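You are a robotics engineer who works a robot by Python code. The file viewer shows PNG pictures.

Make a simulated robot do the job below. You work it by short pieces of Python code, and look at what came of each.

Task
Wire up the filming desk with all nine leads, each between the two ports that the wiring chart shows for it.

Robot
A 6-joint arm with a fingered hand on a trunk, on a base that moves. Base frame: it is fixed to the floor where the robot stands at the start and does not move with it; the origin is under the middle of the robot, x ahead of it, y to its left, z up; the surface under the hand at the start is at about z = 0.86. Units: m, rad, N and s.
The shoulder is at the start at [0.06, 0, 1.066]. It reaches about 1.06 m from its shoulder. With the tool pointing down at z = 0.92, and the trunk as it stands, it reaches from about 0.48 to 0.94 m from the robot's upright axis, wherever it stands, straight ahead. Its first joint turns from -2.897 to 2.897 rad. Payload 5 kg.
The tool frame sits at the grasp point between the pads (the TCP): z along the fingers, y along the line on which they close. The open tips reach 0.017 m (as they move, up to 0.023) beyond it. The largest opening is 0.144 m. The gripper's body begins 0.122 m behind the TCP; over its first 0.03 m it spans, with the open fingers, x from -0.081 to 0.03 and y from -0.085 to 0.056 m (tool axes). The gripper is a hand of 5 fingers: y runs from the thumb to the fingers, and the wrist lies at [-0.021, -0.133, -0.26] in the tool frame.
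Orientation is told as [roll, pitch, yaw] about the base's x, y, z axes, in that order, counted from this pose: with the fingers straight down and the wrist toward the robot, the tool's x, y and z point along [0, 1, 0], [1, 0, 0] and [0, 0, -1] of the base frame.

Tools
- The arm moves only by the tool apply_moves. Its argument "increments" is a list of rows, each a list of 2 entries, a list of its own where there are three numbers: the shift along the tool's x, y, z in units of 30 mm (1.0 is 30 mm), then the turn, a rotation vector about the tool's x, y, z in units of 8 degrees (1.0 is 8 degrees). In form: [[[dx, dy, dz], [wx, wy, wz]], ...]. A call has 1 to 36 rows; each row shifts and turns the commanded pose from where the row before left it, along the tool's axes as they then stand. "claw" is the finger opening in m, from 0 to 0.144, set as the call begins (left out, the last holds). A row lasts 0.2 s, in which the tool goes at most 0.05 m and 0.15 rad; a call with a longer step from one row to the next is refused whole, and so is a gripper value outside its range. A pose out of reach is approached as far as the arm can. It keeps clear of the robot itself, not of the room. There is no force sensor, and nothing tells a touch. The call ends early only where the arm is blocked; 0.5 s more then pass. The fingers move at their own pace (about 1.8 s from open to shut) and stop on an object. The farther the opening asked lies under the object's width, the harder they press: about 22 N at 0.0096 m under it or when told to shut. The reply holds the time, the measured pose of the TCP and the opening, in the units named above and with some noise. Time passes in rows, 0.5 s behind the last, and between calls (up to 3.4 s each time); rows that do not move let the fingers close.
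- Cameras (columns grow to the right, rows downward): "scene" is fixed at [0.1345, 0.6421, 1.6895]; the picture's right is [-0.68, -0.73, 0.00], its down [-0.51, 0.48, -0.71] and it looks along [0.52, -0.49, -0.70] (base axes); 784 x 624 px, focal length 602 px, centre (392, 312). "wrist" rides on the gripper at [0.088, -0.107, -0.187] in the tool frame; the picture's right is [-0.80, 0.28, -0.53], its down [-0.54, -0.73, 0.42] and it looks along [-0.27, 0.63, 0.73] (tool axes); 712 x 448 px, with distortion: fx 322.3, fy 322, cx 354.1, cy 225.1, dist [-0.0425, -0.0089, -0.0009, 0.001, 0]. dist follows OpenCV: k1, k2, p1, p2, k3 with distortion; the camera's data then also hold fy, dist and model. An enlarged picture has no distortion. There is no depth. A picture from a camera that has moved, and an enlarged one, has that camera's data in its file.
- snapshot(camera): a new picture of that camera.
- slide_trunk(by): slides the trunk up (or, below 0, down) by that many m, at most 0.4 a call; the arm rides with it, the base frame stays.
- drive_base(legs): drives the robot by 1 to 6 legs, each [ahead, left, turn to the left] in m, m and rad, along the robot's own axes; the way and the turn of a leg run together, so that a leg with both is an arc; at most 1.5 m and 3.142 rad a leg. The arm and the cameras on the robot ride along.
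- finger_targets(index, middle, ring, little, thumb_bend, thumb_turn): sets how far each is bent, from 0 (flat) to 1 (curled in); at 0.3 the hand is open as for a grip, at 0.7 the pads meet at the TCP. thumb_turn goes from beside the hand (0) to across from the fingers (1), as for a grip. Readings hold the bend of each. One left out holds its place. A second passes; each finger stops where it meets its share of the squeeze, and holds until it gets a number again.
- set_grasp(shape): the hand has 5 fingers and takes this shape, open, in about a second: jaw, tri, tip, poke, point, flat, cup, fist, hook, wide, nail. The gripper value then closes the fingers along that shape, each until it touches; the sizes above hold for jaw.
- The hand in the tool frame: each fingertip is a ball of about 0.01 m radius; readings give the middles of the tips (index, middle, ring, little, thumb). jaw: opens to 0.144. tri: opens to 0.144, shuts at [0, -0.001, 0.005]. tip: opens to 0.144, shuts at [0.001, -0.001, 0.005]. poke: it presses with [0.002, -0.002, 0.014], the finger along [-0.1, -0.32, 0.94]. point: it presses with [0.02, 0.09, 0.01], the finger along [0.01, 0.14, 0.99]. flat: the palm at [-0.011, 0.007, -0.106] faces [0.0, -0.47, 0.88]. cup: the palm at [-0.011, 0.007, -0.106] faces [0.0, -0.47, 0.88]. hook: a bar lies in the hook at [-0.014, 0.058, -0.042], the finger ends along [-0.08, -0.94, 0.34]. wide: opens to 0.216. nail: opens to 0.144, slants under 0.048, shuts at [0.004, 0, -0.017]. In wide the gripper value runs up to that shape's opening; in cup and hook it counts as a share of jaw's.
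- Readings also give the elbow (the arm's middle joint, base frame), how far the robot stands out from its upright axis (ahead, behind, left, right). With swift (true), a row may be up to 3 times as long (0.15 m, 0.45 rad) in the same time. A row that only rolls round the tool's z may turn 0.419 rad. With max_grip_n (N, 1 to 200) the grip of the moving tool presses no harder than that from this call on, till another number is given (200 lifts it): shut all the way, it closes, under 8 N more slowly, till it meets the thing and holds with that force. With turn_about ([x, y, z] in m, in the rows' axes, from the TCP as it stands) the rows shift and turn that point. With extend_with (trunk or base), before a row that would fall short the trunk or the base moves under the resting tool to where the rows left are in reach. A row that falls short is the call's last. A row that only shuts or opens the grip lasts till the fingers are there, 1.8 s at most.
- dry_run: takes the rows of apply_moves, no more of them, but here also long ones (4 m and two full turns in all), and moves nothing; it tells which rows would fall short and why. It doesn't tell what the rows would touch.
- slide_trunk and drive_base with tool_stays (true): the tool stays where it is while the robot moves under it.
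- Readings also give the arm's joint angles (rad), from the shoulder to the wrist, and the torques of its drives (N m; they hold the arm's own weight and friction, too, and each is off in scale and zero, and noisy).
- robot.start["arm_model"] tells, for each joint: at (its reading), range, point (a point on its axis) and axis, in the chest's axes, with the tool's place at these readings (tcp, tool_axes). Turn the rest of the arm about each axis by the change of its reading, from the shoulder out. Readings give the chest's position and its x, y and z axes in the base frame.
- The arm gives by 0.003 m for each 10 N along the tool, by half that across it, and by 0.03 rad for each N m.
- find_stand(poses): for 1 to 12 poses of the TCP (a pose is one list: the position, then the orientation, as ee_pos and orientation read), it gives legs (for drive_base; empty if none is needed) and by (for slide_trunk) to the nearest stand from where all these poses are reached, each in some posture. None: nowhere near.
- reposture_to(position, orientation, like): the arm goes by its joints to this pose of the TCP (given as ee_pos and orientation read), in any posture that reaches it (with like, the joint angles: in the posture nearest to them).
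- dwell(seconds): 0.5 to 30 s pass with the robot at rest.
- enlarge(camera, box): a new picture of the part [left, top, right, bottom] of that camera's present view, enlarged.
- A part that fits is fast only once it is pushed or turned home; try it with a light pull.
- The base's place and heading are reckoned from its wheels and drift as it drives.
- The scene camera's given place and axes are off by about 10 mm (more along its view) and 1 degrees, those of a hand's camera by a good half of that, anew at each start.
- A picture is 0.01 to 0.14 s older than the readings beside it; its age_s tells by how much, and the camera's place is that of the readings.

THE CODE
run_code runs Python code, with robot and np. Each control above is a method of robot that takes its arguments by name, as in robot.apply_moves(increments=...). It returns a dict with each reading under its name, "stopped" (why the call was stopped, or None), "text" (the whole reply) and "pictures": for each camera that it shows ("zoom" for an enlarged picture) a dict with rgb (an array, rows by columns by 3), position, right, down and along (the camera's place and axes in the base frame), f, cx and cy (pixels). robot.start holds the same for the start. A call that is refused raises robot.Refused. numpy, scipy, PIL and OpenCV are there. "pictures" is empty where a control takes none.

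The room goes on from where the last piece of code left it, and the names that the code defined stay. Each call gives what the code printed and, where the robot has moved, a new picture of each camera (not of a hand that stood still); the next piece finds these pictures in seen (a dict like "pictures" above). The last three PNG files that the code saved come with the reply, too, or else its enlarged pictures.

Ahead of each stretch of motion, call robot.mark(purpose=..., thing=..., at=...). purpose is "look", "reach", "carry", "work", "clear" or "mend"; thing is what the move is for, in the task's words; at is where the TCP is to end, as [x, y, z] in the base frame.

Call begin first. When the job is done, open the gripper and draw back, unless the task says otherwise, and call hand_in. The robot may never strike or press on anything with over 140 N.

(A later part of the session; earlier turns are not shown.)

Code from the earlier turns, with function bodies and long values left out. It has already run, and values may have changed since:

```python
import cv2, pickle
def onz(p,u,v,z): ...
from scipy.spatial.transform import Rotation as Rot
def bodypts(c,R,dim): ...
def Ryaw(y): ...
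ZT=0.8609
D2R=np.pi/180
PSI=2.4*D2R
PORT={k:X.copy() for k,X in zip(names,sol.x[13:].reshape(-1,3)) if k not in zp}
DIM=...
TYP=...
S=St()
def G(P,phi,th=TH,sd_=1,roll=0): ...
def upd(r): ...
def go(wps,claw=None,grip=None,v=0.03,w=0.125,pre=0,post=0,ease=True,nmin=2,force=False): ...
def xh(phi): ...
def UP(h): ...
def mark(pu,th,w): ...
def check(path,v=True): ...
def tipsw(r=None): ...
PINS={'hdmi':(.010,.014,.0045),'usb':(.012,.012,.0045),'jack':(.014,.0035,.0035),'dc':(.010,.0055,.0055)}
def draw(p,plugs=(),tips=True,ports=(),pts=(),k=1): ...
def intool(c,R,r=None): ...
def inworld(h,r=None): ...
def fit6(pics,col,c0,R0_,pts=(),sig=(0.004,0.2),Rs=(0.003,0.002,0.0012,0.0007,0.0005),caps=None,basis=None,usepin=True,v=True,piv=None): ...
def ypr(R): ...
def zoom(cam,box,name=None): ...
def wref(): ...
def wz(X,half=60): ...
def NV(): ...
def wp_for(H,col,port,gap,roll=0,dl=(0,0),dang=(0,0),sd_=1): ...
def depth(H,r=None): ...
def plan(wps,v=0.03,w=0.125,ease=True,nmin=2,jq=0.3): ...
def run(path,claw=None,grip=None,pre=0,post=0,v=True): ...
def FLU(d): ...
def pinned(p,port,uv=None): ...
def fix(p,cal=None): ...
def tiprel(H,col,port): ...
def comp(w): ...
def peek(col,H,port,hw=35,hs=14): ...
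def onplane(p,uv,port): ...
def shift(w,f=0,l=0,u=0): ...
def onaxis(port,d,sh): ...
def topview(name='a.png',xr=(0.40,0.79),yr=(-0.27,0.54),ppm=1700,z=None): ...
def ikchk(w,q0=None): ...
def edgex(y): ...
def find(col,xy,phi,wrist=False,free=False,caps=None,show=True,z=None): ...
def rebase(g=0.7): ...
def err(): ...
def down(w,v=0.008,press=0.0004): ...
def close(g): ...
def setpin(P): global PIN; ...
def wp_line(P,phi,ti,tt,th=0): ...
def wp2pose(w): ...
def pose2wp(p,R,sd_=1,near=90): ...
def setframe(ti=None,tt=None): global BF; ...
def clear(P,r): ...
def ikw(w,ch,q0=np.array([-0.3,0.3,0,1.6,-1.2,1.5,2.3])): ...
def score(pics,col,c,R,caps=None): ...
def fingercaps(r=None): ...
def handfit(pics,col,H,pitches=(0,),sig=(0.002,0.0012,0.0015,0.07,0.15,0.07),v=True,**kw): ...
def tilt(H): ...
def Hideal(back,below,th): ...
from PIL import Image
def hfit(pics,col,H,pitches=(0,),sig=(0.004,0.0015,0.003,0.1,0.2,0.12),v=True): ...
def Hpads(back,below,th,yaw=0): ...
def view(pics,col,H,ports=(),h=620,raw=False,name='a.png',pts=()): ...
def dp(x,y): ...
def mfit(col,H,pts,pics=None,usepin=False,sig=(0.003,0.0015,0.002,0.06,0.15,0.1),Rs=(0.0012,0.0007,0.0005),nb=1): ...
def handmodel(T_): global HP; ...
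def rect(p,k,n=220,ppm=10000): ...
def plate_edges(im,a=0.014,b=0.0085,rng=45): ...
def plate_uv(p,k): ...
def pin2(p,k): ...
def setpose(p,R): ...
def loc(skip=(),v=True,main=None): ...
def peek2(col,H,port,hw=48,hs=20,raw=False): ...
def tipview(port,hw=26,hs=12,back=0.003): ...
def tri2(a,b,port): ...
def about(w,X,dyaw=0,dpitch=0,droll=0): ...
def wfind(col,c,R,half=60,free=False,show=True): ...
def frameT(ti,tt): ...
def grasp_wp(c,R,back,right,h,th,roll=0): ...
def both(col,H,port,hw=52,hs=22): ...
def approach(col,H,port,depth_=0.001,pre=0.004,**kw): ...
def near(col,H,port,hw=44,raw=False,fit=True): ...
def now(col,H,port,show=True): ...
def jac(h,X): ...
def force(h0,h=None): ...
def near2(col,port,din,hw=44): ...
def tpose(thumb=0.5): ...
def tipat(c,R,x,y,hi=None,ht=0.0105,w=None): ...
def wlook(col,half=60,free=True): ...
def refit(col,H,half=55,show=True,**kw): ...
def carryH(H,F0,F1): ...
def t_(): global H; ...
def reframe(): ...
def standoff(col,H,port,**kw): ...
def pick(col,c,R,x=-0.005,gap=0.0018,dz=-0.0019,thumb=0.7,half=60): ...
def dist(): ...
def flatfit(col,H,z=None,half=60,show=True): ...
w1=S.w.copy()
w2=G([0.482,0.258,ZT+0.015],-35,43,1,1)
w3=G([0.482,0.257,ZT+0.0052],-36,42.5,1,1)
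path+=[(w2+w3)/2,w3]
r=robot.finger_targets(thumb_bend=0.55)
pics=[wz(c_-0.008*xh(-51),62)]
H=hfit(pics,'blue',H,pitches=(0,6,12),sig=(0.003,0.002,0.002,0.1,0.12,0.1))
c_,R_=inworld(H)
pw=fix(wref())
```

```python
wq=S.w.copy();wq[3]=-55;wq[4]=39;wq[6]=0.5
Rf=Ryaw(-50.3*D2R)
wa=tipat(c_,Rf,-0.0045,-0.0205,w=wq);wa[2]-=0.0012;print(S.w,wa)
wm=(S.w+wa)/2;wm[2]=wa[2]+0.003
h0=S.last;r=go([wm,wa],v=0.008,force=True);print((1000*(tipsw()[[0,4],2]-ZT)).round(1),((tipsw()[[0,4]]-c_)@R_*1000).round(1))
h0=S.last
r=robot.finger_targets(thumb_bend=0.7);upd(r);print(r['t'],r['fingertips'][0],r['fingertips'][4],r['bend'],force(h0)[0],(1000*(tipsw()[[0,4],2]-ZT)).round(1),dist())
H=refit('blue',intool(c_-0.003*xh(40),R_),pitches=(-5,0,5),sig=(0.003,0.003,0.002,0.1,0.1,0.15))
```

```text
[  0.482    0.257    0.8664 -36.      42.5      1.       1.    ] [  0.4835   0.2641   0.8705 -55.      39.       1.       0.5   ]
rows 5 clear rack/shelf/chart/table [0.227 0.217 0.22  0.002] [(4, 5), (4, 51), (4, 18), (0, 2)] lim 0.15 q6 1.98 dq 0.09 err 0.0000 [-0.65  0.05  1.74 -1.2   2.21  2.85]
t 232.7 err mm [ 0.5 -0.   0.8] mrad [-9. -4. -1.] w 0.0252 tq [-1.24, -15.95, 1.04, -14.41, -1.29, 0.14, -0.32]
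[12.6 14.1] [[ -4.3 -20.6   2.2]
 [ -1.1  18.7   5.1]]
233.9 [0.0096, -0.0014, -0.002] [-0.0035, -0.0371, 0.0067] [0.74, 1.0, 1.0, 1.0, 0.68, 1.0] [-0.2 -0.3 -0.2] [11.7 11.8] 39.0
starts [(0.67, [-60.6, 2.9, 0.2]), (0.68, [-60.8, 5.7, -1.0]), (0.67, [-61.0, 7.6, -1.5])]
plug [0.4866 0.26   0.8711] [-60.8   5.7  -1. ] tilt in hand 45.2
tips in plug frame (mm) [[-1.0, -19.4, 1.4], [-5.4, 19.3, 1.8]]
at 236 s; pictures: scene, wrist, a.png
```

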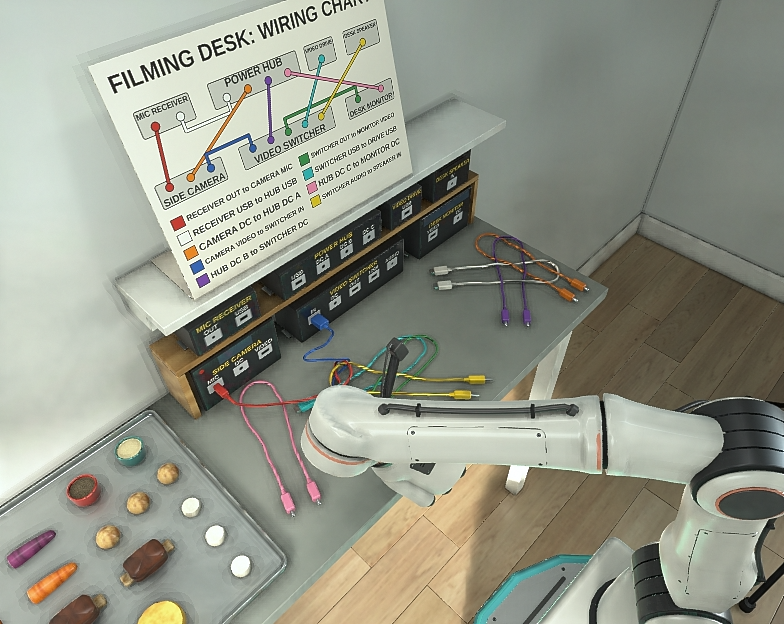

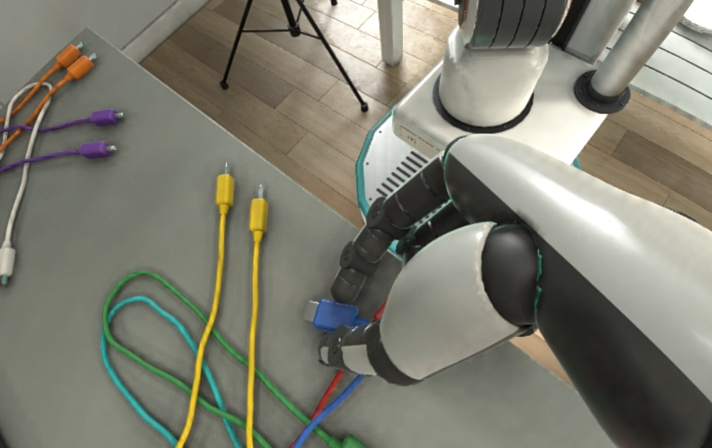

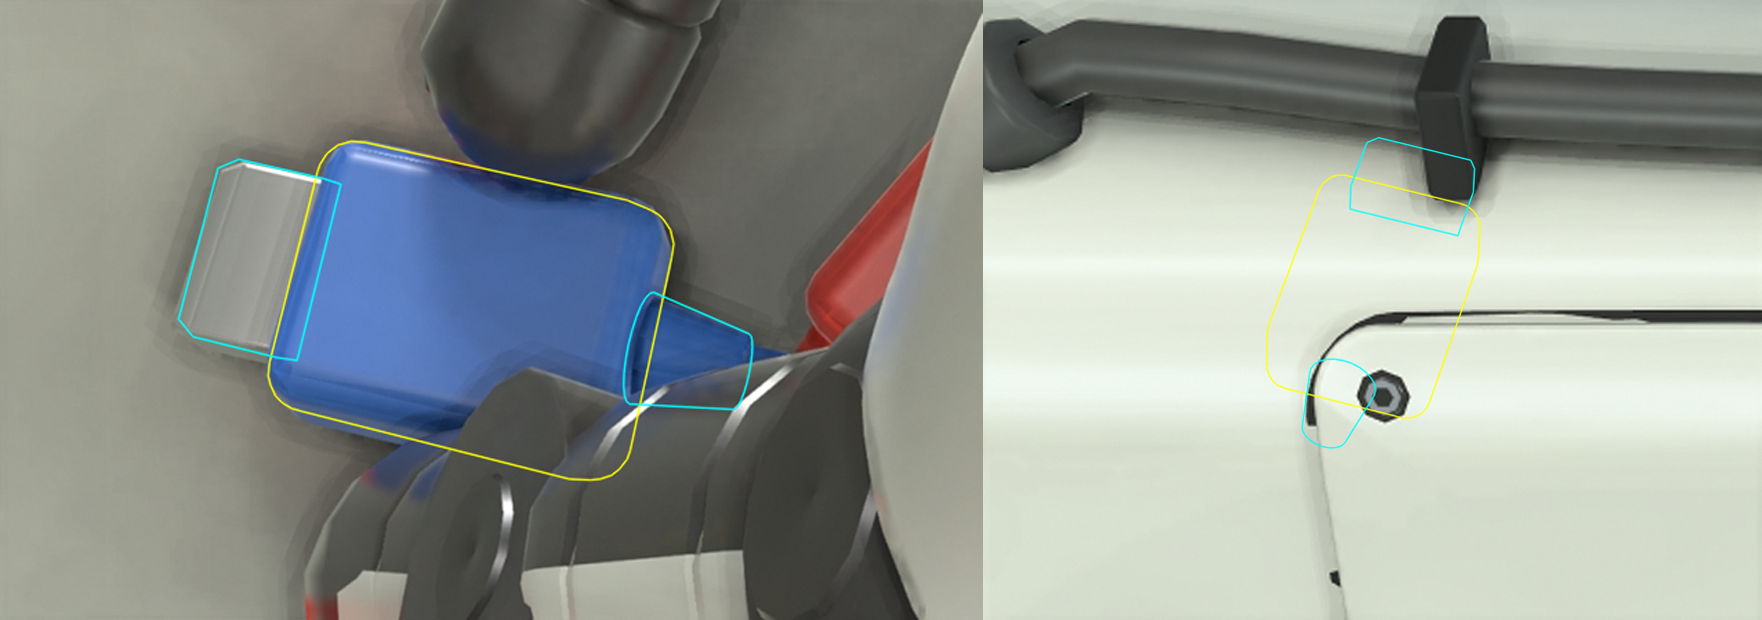

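```python
def squeeze(col,H,g=24,lift=None,idx=0.78,th=0.72):
    wa=S.w.copy() if lift is None else lift
    r=go([wa],grip=g,force=True);F0=r['fingertips']
    r=robot.finger_targets(index=idx,thumb_bend=th);upd(r);print(r['t'],r['fingertips'][0],r['fingertips'][4],r['bend'],dist())
    return refit(col,carryH(H,F0,r['fingertips']),pitches=(-4,2,8),sig=(0.003,0.002,0.0015,0.08,0.1,0.12))
wa=S.w.copy();wa[:3]+=[0.012,0.004,0.016];wa[3]+=5
mark('carry','blue lead',wp_for(H,'blue','cam_vid',0))
H=squeeze('blue',H,24,wa)
```

```text
rows 2 clear rack/shelf/chart/table [0.217 0.209 0.214 0.01 ] [(1, 5), (1, 18), (1, 18), (0, 9)] lim 0.20 q6 2.20 dq 0.05 err 0.0000 [-0.65  0.04  1.71 -1.23  2.2   2.76]
t 237.7 err mm [ 1.  -0.1  0.7] mrad [-9.  2. -3.] w 0.0246 tq [0.01, -15.81, 0.89, -15.41, -1.6, -0.19, -0.29]
238.6 [0.0075, 0.0027, -0.0016] [-0.0077, -0.0284, 0.0058] [0.73, 1.0, 1.0, 1.0, 0.7, 1.0] 35.4
starts [(0.64, [-43.7, -1.9, -4.4]), (0.69, [-44.1, 8.1, -2.9]), (0.7, [-44.1, 9.4, -2.6])]
plug [0.4941 0.2643 0.8824] [-44.1   9.4  -2.6] tilt in hand 48.8
tips in plug frame (mm) [[-3.4, -18.0, 2.1], [-2.7, 17.4, 1.7]]
at 239 s; pictures: scene, wrist, a.png
```

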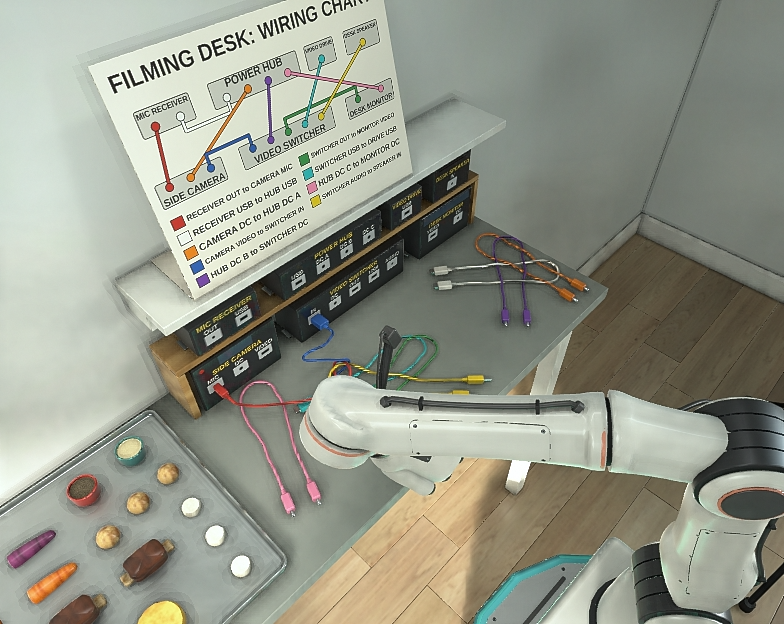

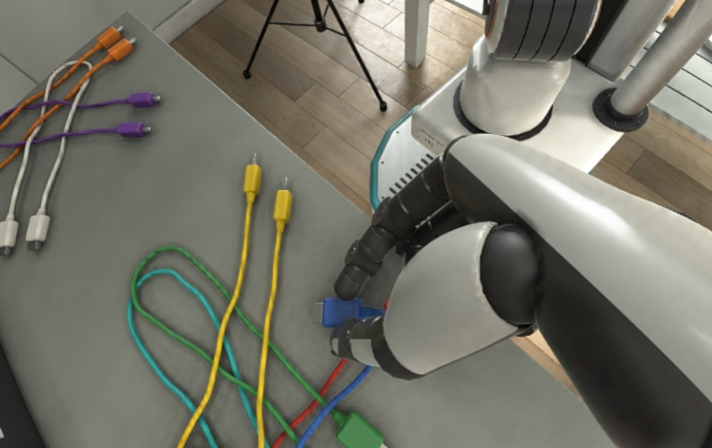

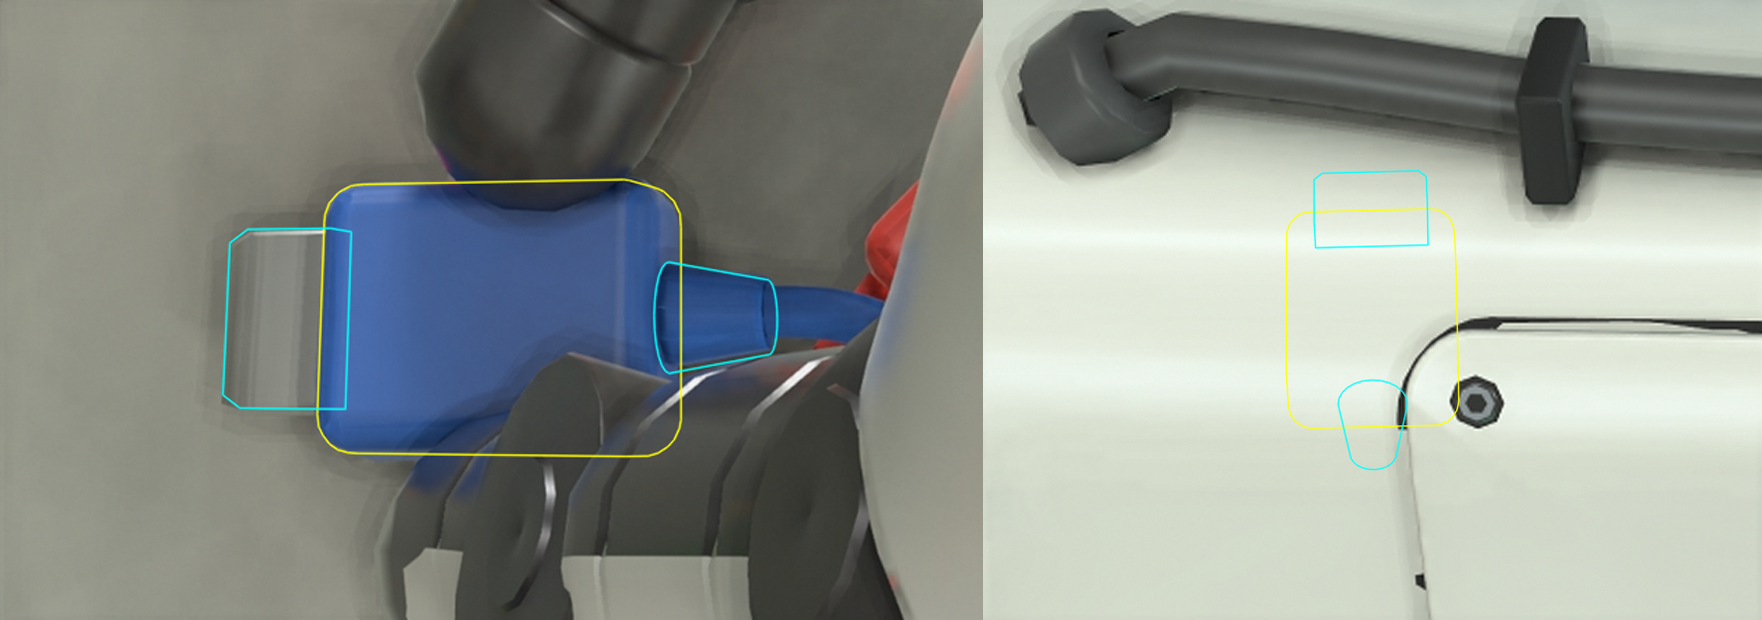

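```python
reframe()
wg=wp_for(H,'blue','cam_vid',0.010,dang=(0,1));print(wg);check([wp_for(H,'blue','cam_vid',-0.009)])
w1=S.w.copy();w1[:3]+=[0.02,0.012,0.04];w1[3]+=8
w2=G([0.61,0.33,ZT+0.095],-12,47,1,wg[6]/2);w3=shift(wg,-0.022,0,0.02)
r=go([w1,w2,w3,wg],v=0.04);print(dist())
H=standoff('blue',H,'cam_vid',pitches=(-4,0,4))
```

```text
[ 0.7093  0.3526  0.9097  1.3081 48.9322  1.     -0.5773]
rows 1 clear rack/shelf/chart/table [0.004 0.043 0.051 0.021] [(0, 1), (0, 18), (0, 18), (0, 11)] lim 0.58 q6 1.40 dq 0.82 err 0.0000 [-0.51  0.26  1.44 -1.06  1.4   2.42]
rows 10 clear rack/shelf/chart/table [0.023 0.057 0.066 0.023] [(9, 1), (9, 18), (9, 18), (9, 11)] lim 0.32 q6 1.42 dq 0.16 err 0.0000 [-0.52  0.22  1.48 -1.06  1.42  2.42]
t 241.2 err mm [ 1.2  0.6 -1.4] mrad [-2. -1. -3.] w 0.0205 tq [0.02, -23.12, 0.74, -16.92, -2.27, -1.12, -0.25]
35.4
loc d [ 0.6  0.4 -0.2] [ 1.  2. -4.] +- [0.1 0.1 0.2] {'rec_usb': 0.1, 'cam_dc': 0.03, 'cam_vid': 0.02, 'hub_usb': 0.03, 'hub_a': 0.07, 'sw_in': 0.03, 'sw_dc': 0.06, 'sw_out': 0.05}
starts [(0.83, [2.0, -2.2, 0.2]), (0.9, [1.9, 0.8, 0.2]), (0.9, [1.9, 2.7, 0.1])]
plug [0.714  0.3537 0.906 ] [1.9 0.8 0.2] tilt in hand 49.7
tips in plug frame (mm) [[-3.2, -17.7, 2.3], [-2.6, 17.7, 1.8]]
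tip [-8.33  0.44 -1.63] [1.9 0.8 0.2]
at 242 s; pictures: scene, wrist, a.png
```

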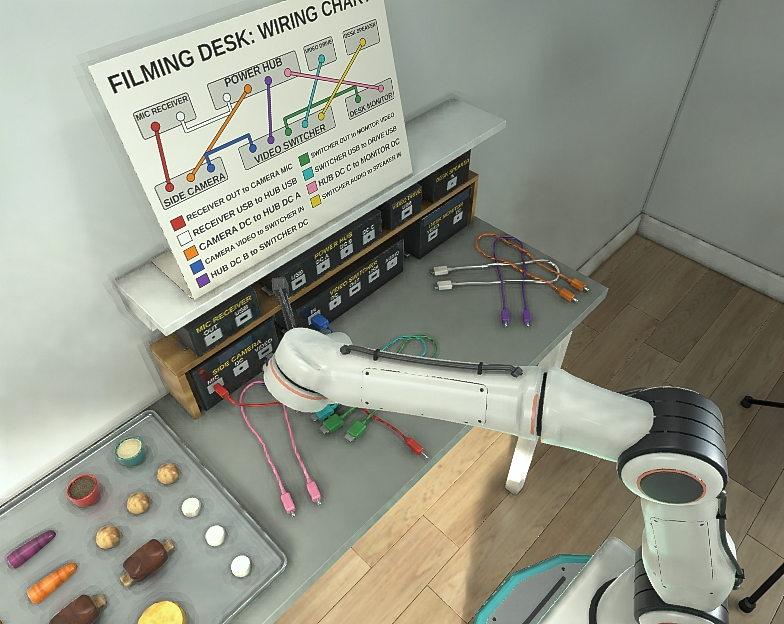

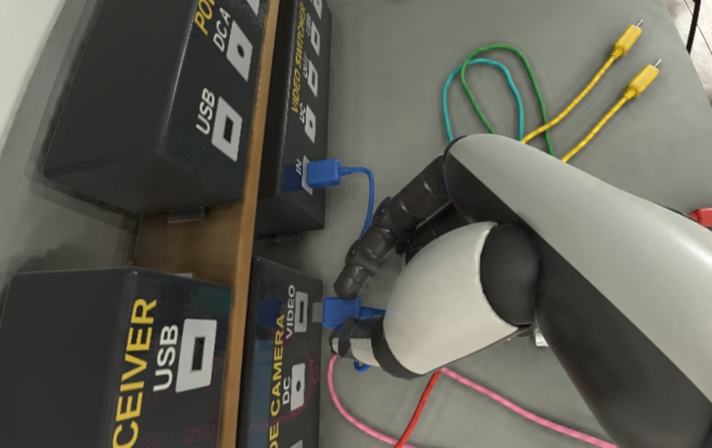

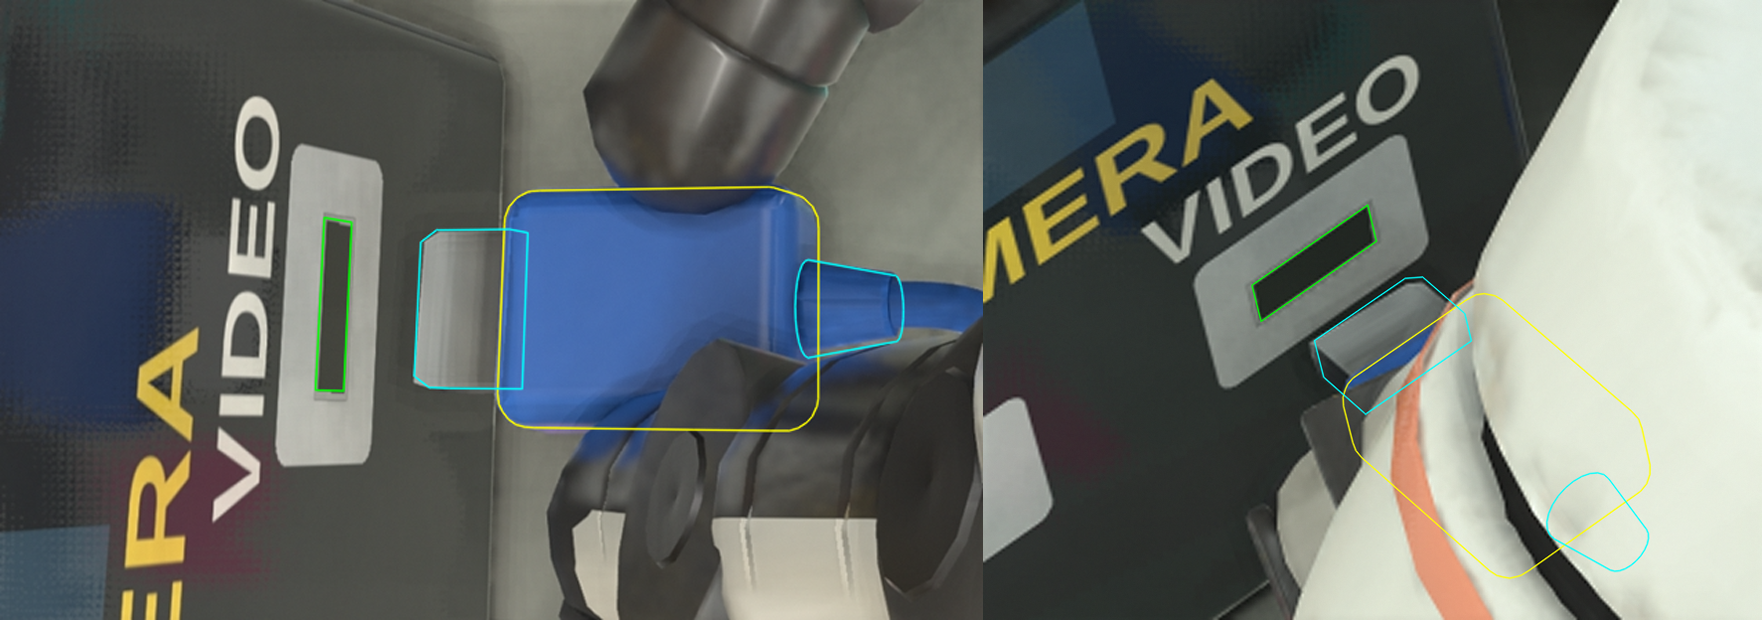

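```python
A_=tri2((416,380),(1310,346),'cam_vid');c_,R_=inworld(H);d_=A_-(c_+R_@np.array([0.0233,0.0062,0.00125]));print(FLU(d_)*1000)
H=intool(c_+0.7*d_,R_)
mark('work','blue lead',wp_for(H,'blue','cam_vid',-0.0093))
r=approach('blue',H,'cam_vid',0.0012,dang=(-1,0),dl=(-0.0002,-0.0005));h1=S.last
near('blue',H,'cam_vid')
```

```text
F,L,U [-7.99  6.84 -1.17] miss 0.23
[ 0.2665  0.198  -0.8109]
rows 4 clear rack/shelf/chart/table [0.014 0.052 0.06  0.023] [(3, 1), (3, 18), (3, 18), (0, 11)] lim 0.56 q6 1.42 dq 0.01 err 0.0000 [-0.52  0.24  1.46 -1.07  1.42  2.43]
t 243.3 err mm [ 1.6 -0.  -1.4] mrad [-0.  4.  3.] w 0.0205 tq [0.47, -23.65, 0.44, -17.51, -2.54, -1.36, -0.26]
rigid tip F,L,U [ 0.46 -0.67  0.48] [1.9 0.2 0.1] lag [ 1.1  0.2 -0.5] [0.0075, 0.0027, -0.0016] [-0.0077, -0.0284, 0.0058]
at 243 s; pictures: scene, wrist, a.png
```

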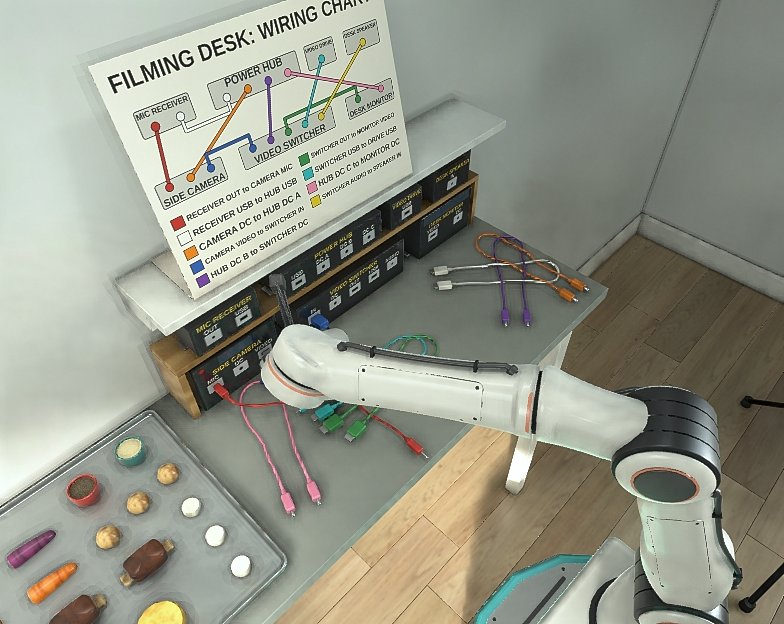

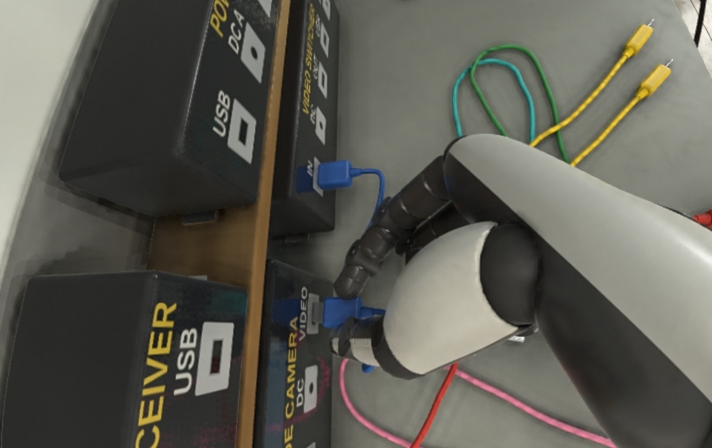

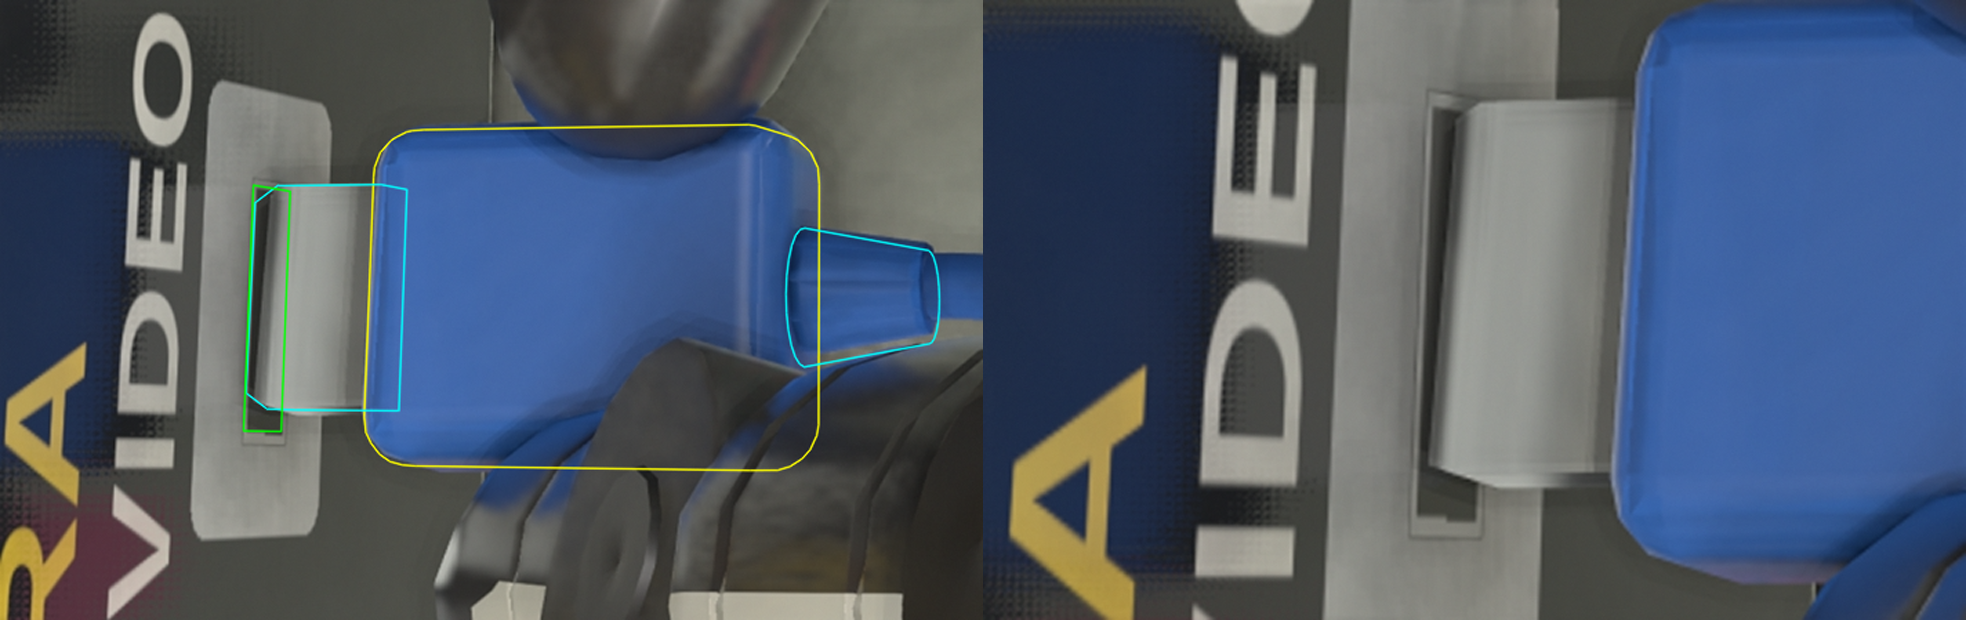

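```python
def push(f,l=0,u=0,dyaw=0,step=0.0025):
    n=max(1,int(np.ceil(abs(f)/step)));path=[]
    for i in range(1,n+1):
        k=min(1,2*i/n) if n>1 else 1
        w=shift(S.w,f*i/n,l*k,u*k);w[3]+=dyaw*i/n;path.append(w)
    r=run(path);print('force F,L,U',*force(h1));return r
def seat(col,port,din=None,hw=44):
    "where the plug sits in the port, from the wrist picture"
    loc(main=port,v=False);a=wz(PORT[port]-0.016*NV(),hw);uv=plate_uv(a,port)
    if uv is not None: a=pinned(a,port,uv)
    L=0.014+PINS[TYP[col]][0];best=None
    for d_ in ([din] if din is not None else np.arange(0.001,PINS[TYP[col]][0]+0.001,0.002)):
        c=PORT[port]+(d_-L)*NV();R=Ryaw(PSI) if TYP[col] in('hdmi','usb') else Ryaw(PSI)@Rot.from_euler('x',S.roll*D2R).as_matrix()
        c,R=fit6([a],col,c,R,sig=(0.002,0.0006,0.0003,0.03,0.02,0.06),piv=np.array([L-d_,0,0]),usepin=False,v=False,Rs=(0.0015,0.001,0.0006));sc=score([a],col,c,R)
        if best is None or sc>best[0]: best=(sc,c,R)
    Hs=intool(*best[1:]);t,y=tiprel(Hs,col,port);print('in by %.1f of %.1f'%(t[0],1000*PINS[TYP[col]][0]),'L,U',t[1:],'yaw %.1f'%(y[0]-PSI/D2R),'pitch',y[1],'score %.2f'%best[0],'lag',(FLU(err())*1000).round(1));depth(Hs)
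    b=wz(PORT[port]-0.002*NV(),22);c,R=inworld(Hs);h=620;S.pics=[a,b]
    ims=[draw(a,[(col,c,R)],tips=False,ports=[port]),b['rgb']]
    Image.fromarray(np.hstack([cv2.resize(i,(int(round(i.shape[1]*h/i.shape[0])),h),interpolation=cv2.INTER_CUBIC) for i in ims])).save('a.png');return Hs
S.roll=0
push(0.009,0.0014,-0.0004,-1.5);Hs=seat('blue','cam_vid')
```

```text
t 244.3 err mm [-1.6  0.4  0.9] mrad [ 1. -2.  1.] w 0.0203 tq [0.89, -22.09, 1.04, -18.69, -3.05, -2.77, -0.09]
force F,L,U [ 8.   1.2 -0.8] [-0.2  0.1  0.6  0.  -0.   0.   0.1]
in by 5.3 of 9.3 L,U [ 0.17 -0.  ] yaw 2.6 pitch 0.0 score 0.88 lag [-1.3 -1.2  1.7]
tips in plug frame (mm) [[-3.3, -17.5, 5.8], [-0.7, 17.2, 3.0]]
at 250 s; pictures: scene, wrist, a.png
```

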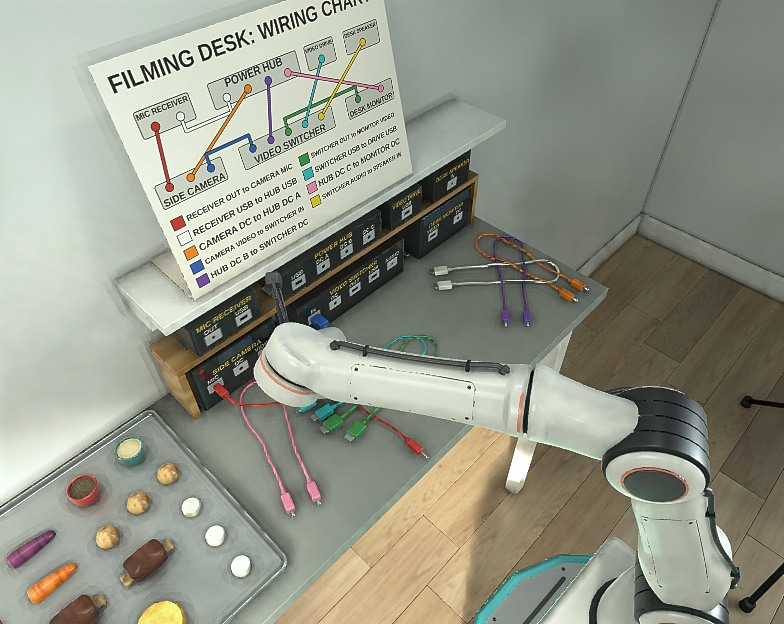

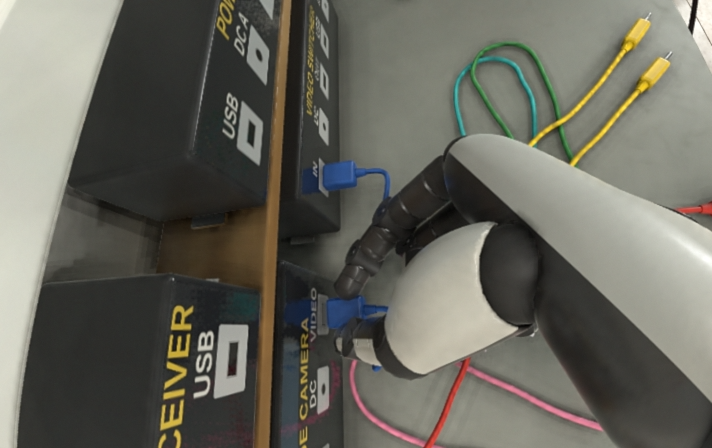

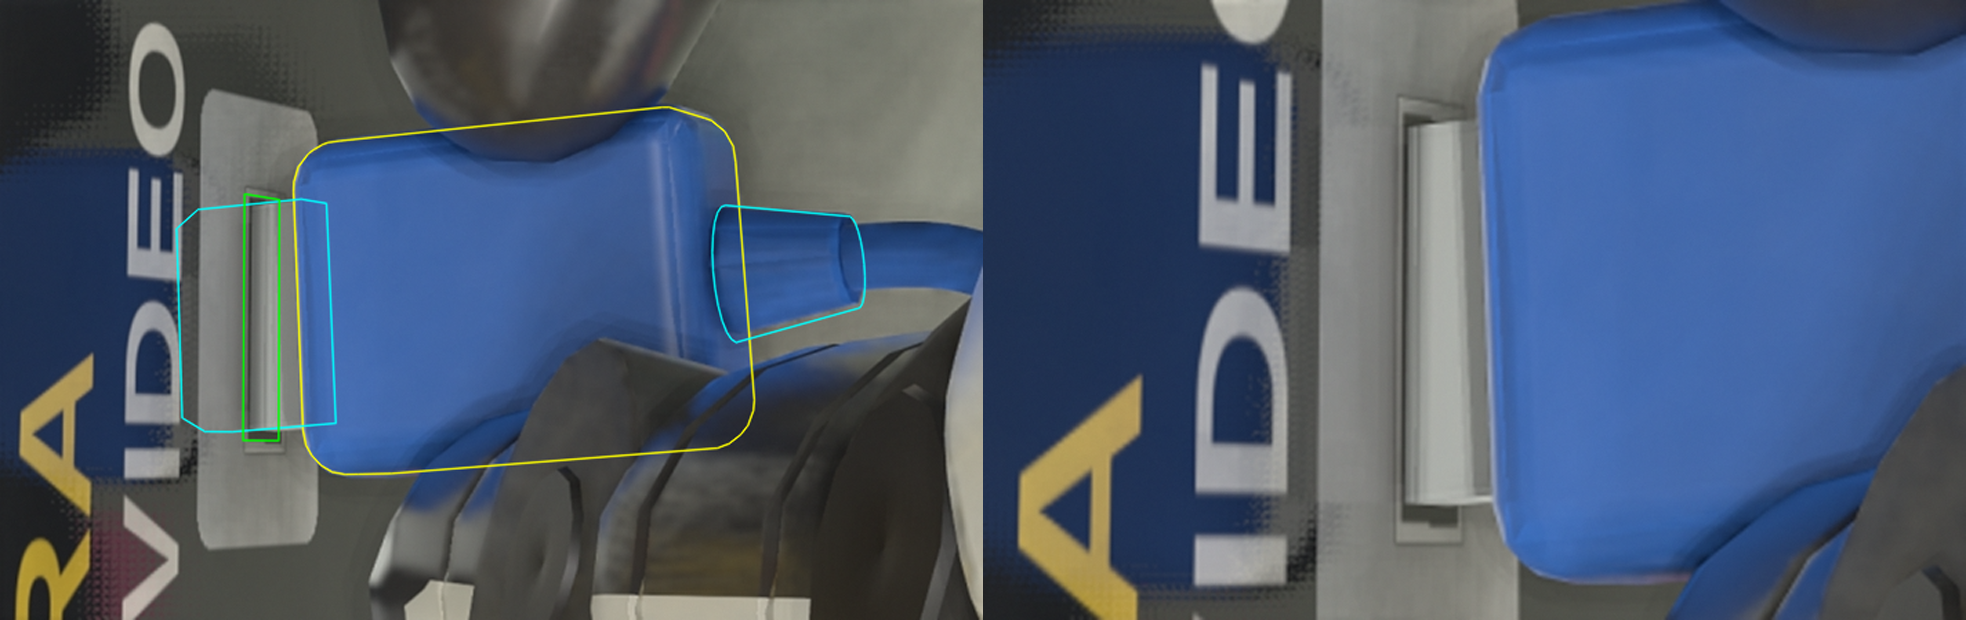

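```python
push(0.0065,0.0012,-0.0007,-2.0);Hs=seat('blue','cam_vid')
```

```text
t 254.3 err mm [-3.2 -1.2  1.4] mrad [-3. -3.  1.] w 0.0205 tq [1.88, -21.7, 0.32, -20.04, -4.03, -3.55, -0.06]
force F,L,U [12.6  0.2  0.1] [-0.7  0.7 -0.1 -0.1 -0.2  0.1 -0.1]
in by 9.4 of 9.3 L,U [0.32 0.  ] yaw 0.8 pitch 0.0 score 0.60 lag [-3.  -1.4  2. ]
tips in plug frame (mm) [[-2.7, -17.4, 5.4], [-1.0, 19.0, 1.9]]
at 254 s; pictures: scene, wrist, a.png
```

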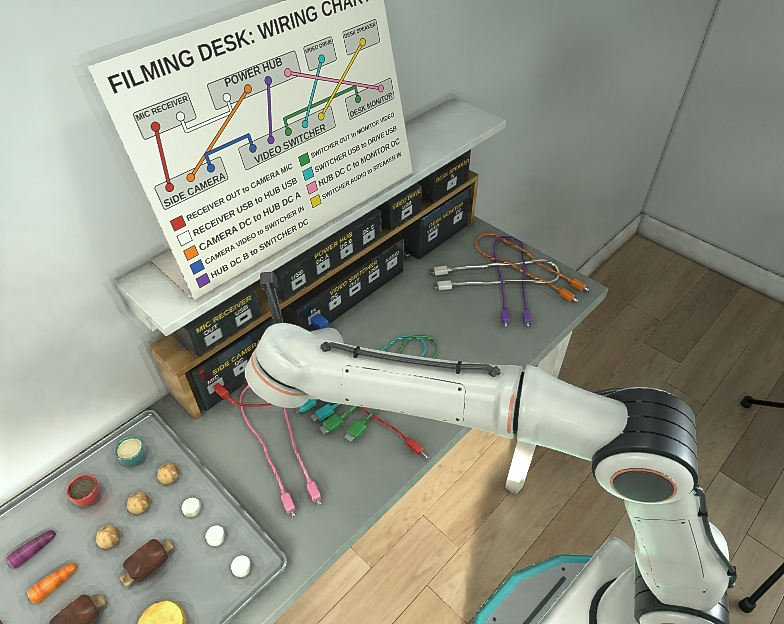

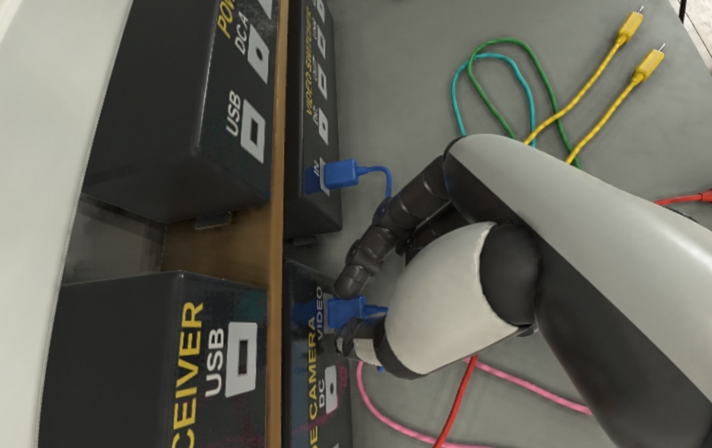

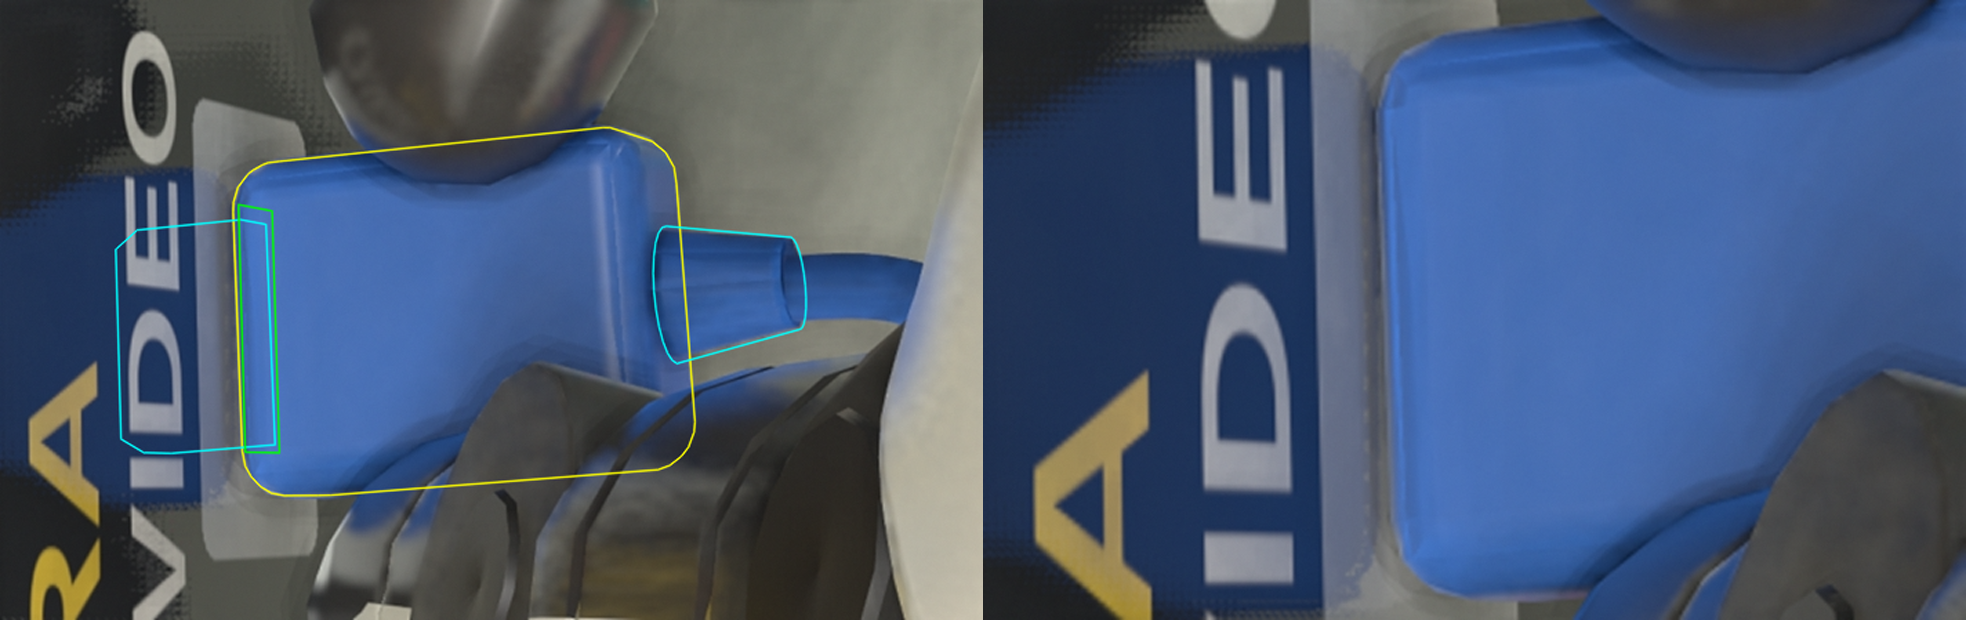

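```python
push(0.002);Hs=seat('blue','cam_vid',0.009)
push(-0.0105,step=0.006);Hs=seat('blue','cam_vid',0.009)
```

```text
t 254.7 err mm [-4.1 -0.9  0.4] mrad [-3. -5. -0.] w 0.0205 tq [2.33, -21.39, 1.19, -19.6, -3.85, -3.93, -0.11]
force F,L,U [14.7  0.9 -1.1] [-0.2 -0.   0.8  0.1 -0.1  0.  -0.1]
in by 9.5 of 9.3 L,U [ 0.26 -0.01] yaw -0.0 pitch -0.0 score 0.58 lag [-3.8 -0.8  2. ]
tips in plug frame (mm) [[-1.3, -16.7, 4.0], [-1.9, 17.3, 1.5]]
t 255.4 err mm [ 5.  -0.1 -0. ] mrad [ -5. -10.   3.] w 0.0205 tq [0.99, -22.09, 0.34, -15.83, -2.14, 0.01, -0.47]
force F,L,U [-4.5 -2.1 -2.1] [-0.1  0.7 -0.1 -0.5 -0.1  0.1 -0.1]
in by 9.3 of 9.3 L,U [0.08 0.  ] yaw -0.6 pitch -0.0 score 0.67 lag [ 4.7 -0.8  0.9]
tips in plug frame (mm) [[-3.0, -16.9, 3.0], [-1.7, 17.2, 0.9]]
at 255 s; pictures: scene, wrist, a.png
```

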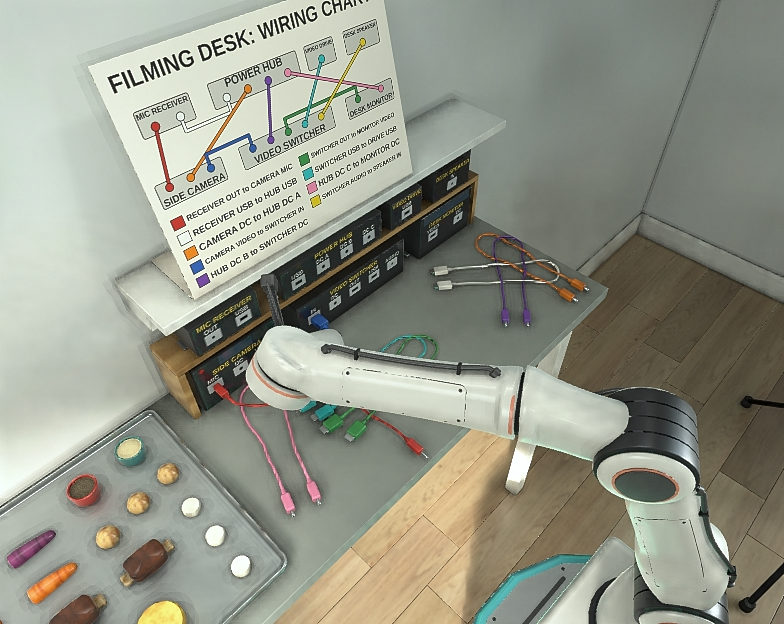

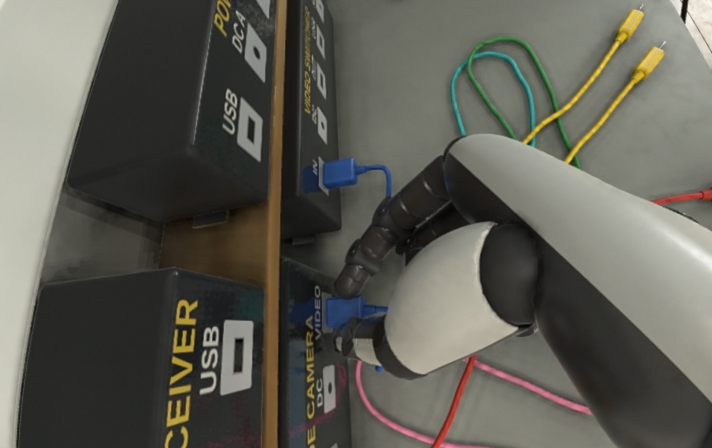

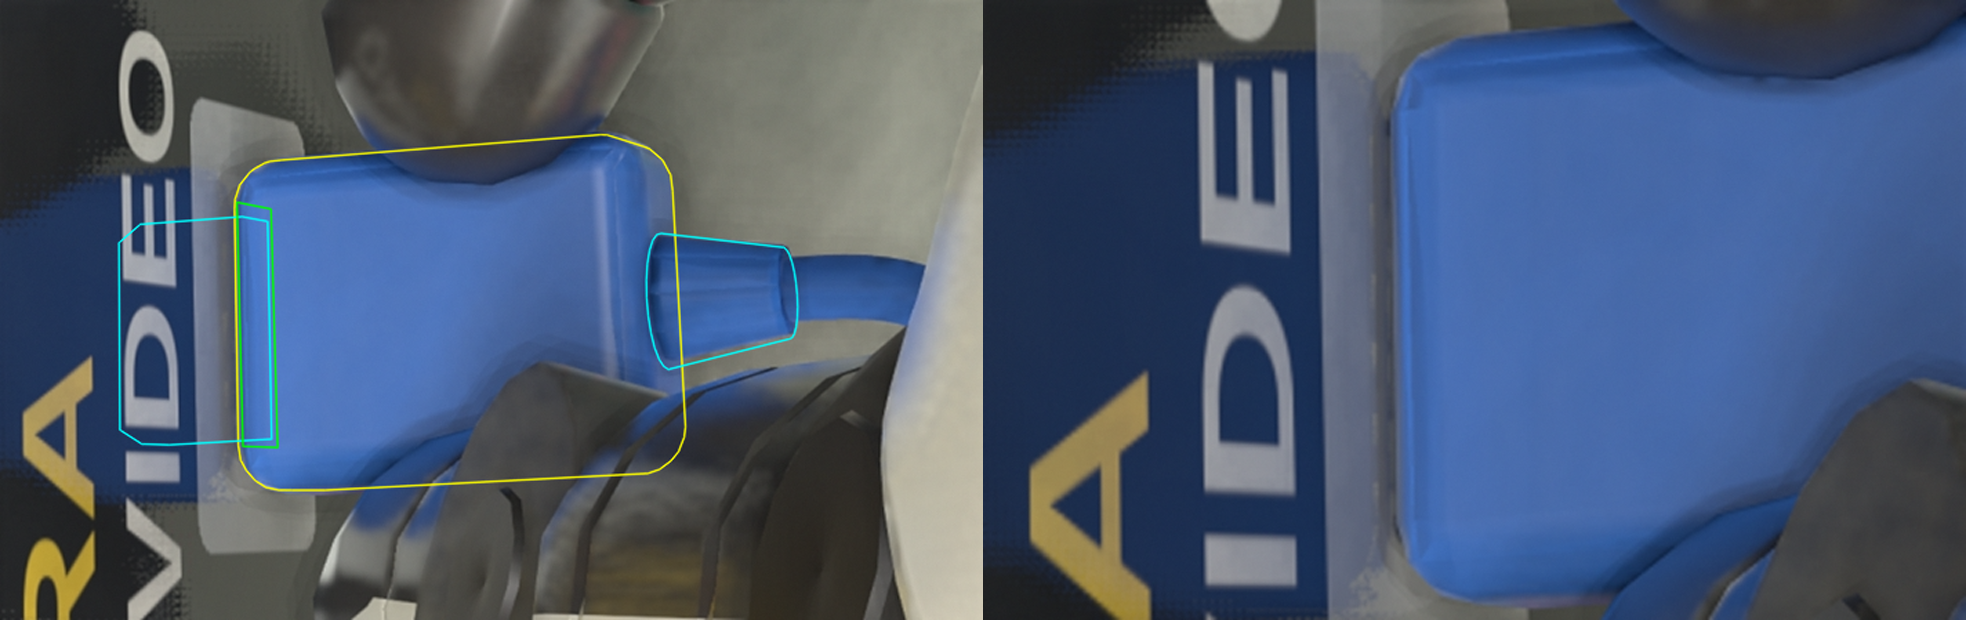

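```python
cG,RG=find('green',[0.543,0.33],99,caps=[],show=False)
def leave(to,mid=(),claw=0.044,v=0.04,dry=False,back=0.022,up=0.032):
    w2=shift(S.w,-back,0.002,up);path=[shift(S.w,0.001)]*2+plan([w2]+list(mid)+[to],v=v);check(path[2:])
    if dry: print(np.array([ikw(w_,np.array(S.last['chest position']),np.array(S.last['joint angles']))[0] for w_ in path[2::2]]));return
    return run(path,claw=claw,grip=10)
for th_ in (18,25,30):
    wh=G(np.r_[cG[:2],ZT+0.075],ypr(RG)[0],th_)
    leave(wh,[G([0.62,0.34,ZT+0.11],40,24)],dry=True)
```

```text
green [0.5428 0.3285 0.8672] [99.5 -0.1  0. ] d 0.204
rows 19 clear rack/shelf/chart/table [0.016 0.061 0.065 0.038] [(0, 1), (0, 18), (0, 18), (0, 11)] lim 0.57 q6 1.50 dq 0.18 err 0.0000 [-0.27 -0.    1.51 -0.45  1.5   0.15]
[[-0.54  0.26  1.39 -1.11  1.53  2.43]
 [-0.53  0.15  1.41 -1.05  1.61  2.18]
 [-0.47  0.14  1.36 -0.95  1.68  1.83]
 [-0.42  0.16  1.29 -0.91  1.77  1.49]
 [-0.39  0.15  1.26 -0.88  1.8   1.2 ]
 [-0.36  0.11  1.32 -0.8   1.74  0.97]
 [-0.33  0.07  1.37 -0.71  1.67  0.74]
 [-0.31  0.03  1.43 -0.61  1.59  0.51]
 [-0.28  0.01  1.49 -0.5   1.52  0.27]
 [-0.27 -0.    1.51 -0.45  1.5   0.15]]
rows 19 clear rack/shelf/chart/table [0.016 0.061 0.065 0.038] [(0, 1), (0, 18), (0, 18), (0, 11)] lim 0.57 q6 1.46 dq 0.18 err 0.0000 [-0.19 -0.01  1.54 -0.29  1.46  0.09]
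[[-0.54  0.26  1.39 -1.11  1.53  2.43]
 [-0.53  0.16  1.4  -1.05  1.63  2.18]
 [-0.47  0.15  1.33 -0.97  1.71  1.82]
 [-0.42  0.17  1.26 -0.93  1.8   1.48]
 [-0.39  0.16  1.26 -0.88  1.8   1.21]
 [-0.35  0.08  1.36 -0.75  1.68  1.  ]
 [-0.3   0.03  1.43 -0.62  1.57  0.77]
 [-0.25 -0.01  1.49 -0.48  1.5   0.5 ]
 [-0.21 -0.01  1.53 -0.34  1.47  0.22]
 [-0.19 -0.01  1.54 -0.29  1.46  0.09]]
rows 19 clear rack/shelf/chart/table [0.016 0.061 0.065 0.038] [(0, 1), (0, 18), (0, 18), (0, 11)] lim 0.57 q6 1.44 dq 0.18 err 0.0000 [-0.14 -0.01  1.57 -0.17  1.45  0.04]
[[-0.54  0.26  1.39 -1.11  1.53  2.43]
 [-0.53  0.16  1.4  -1.05  1.63  2.17]
 [-0.47  0.15  1.33 -0.96  1.71  1.82]
 [-0.42  0.17  1.26 -0.93  1.8   1.48]
 [-0.39  0.16  1.26 -0.88  1.8   1.2 ]
 [-0.35  0.08  1.36 -0.75  1.67  1.  ]
 [-0.3   0.02  1.44 -0.6   1.56  0.76]
 [-0.24 -0.02  1.51 -0.43  1.48  0.49]
 [-0.17 -0.02  1.56 -0.25  1.44  0.18]
 [-0.14 -0.01  1.57 -0.17  1.45  0.04]]
at 255 s; pictures: 815_zoom.png
```

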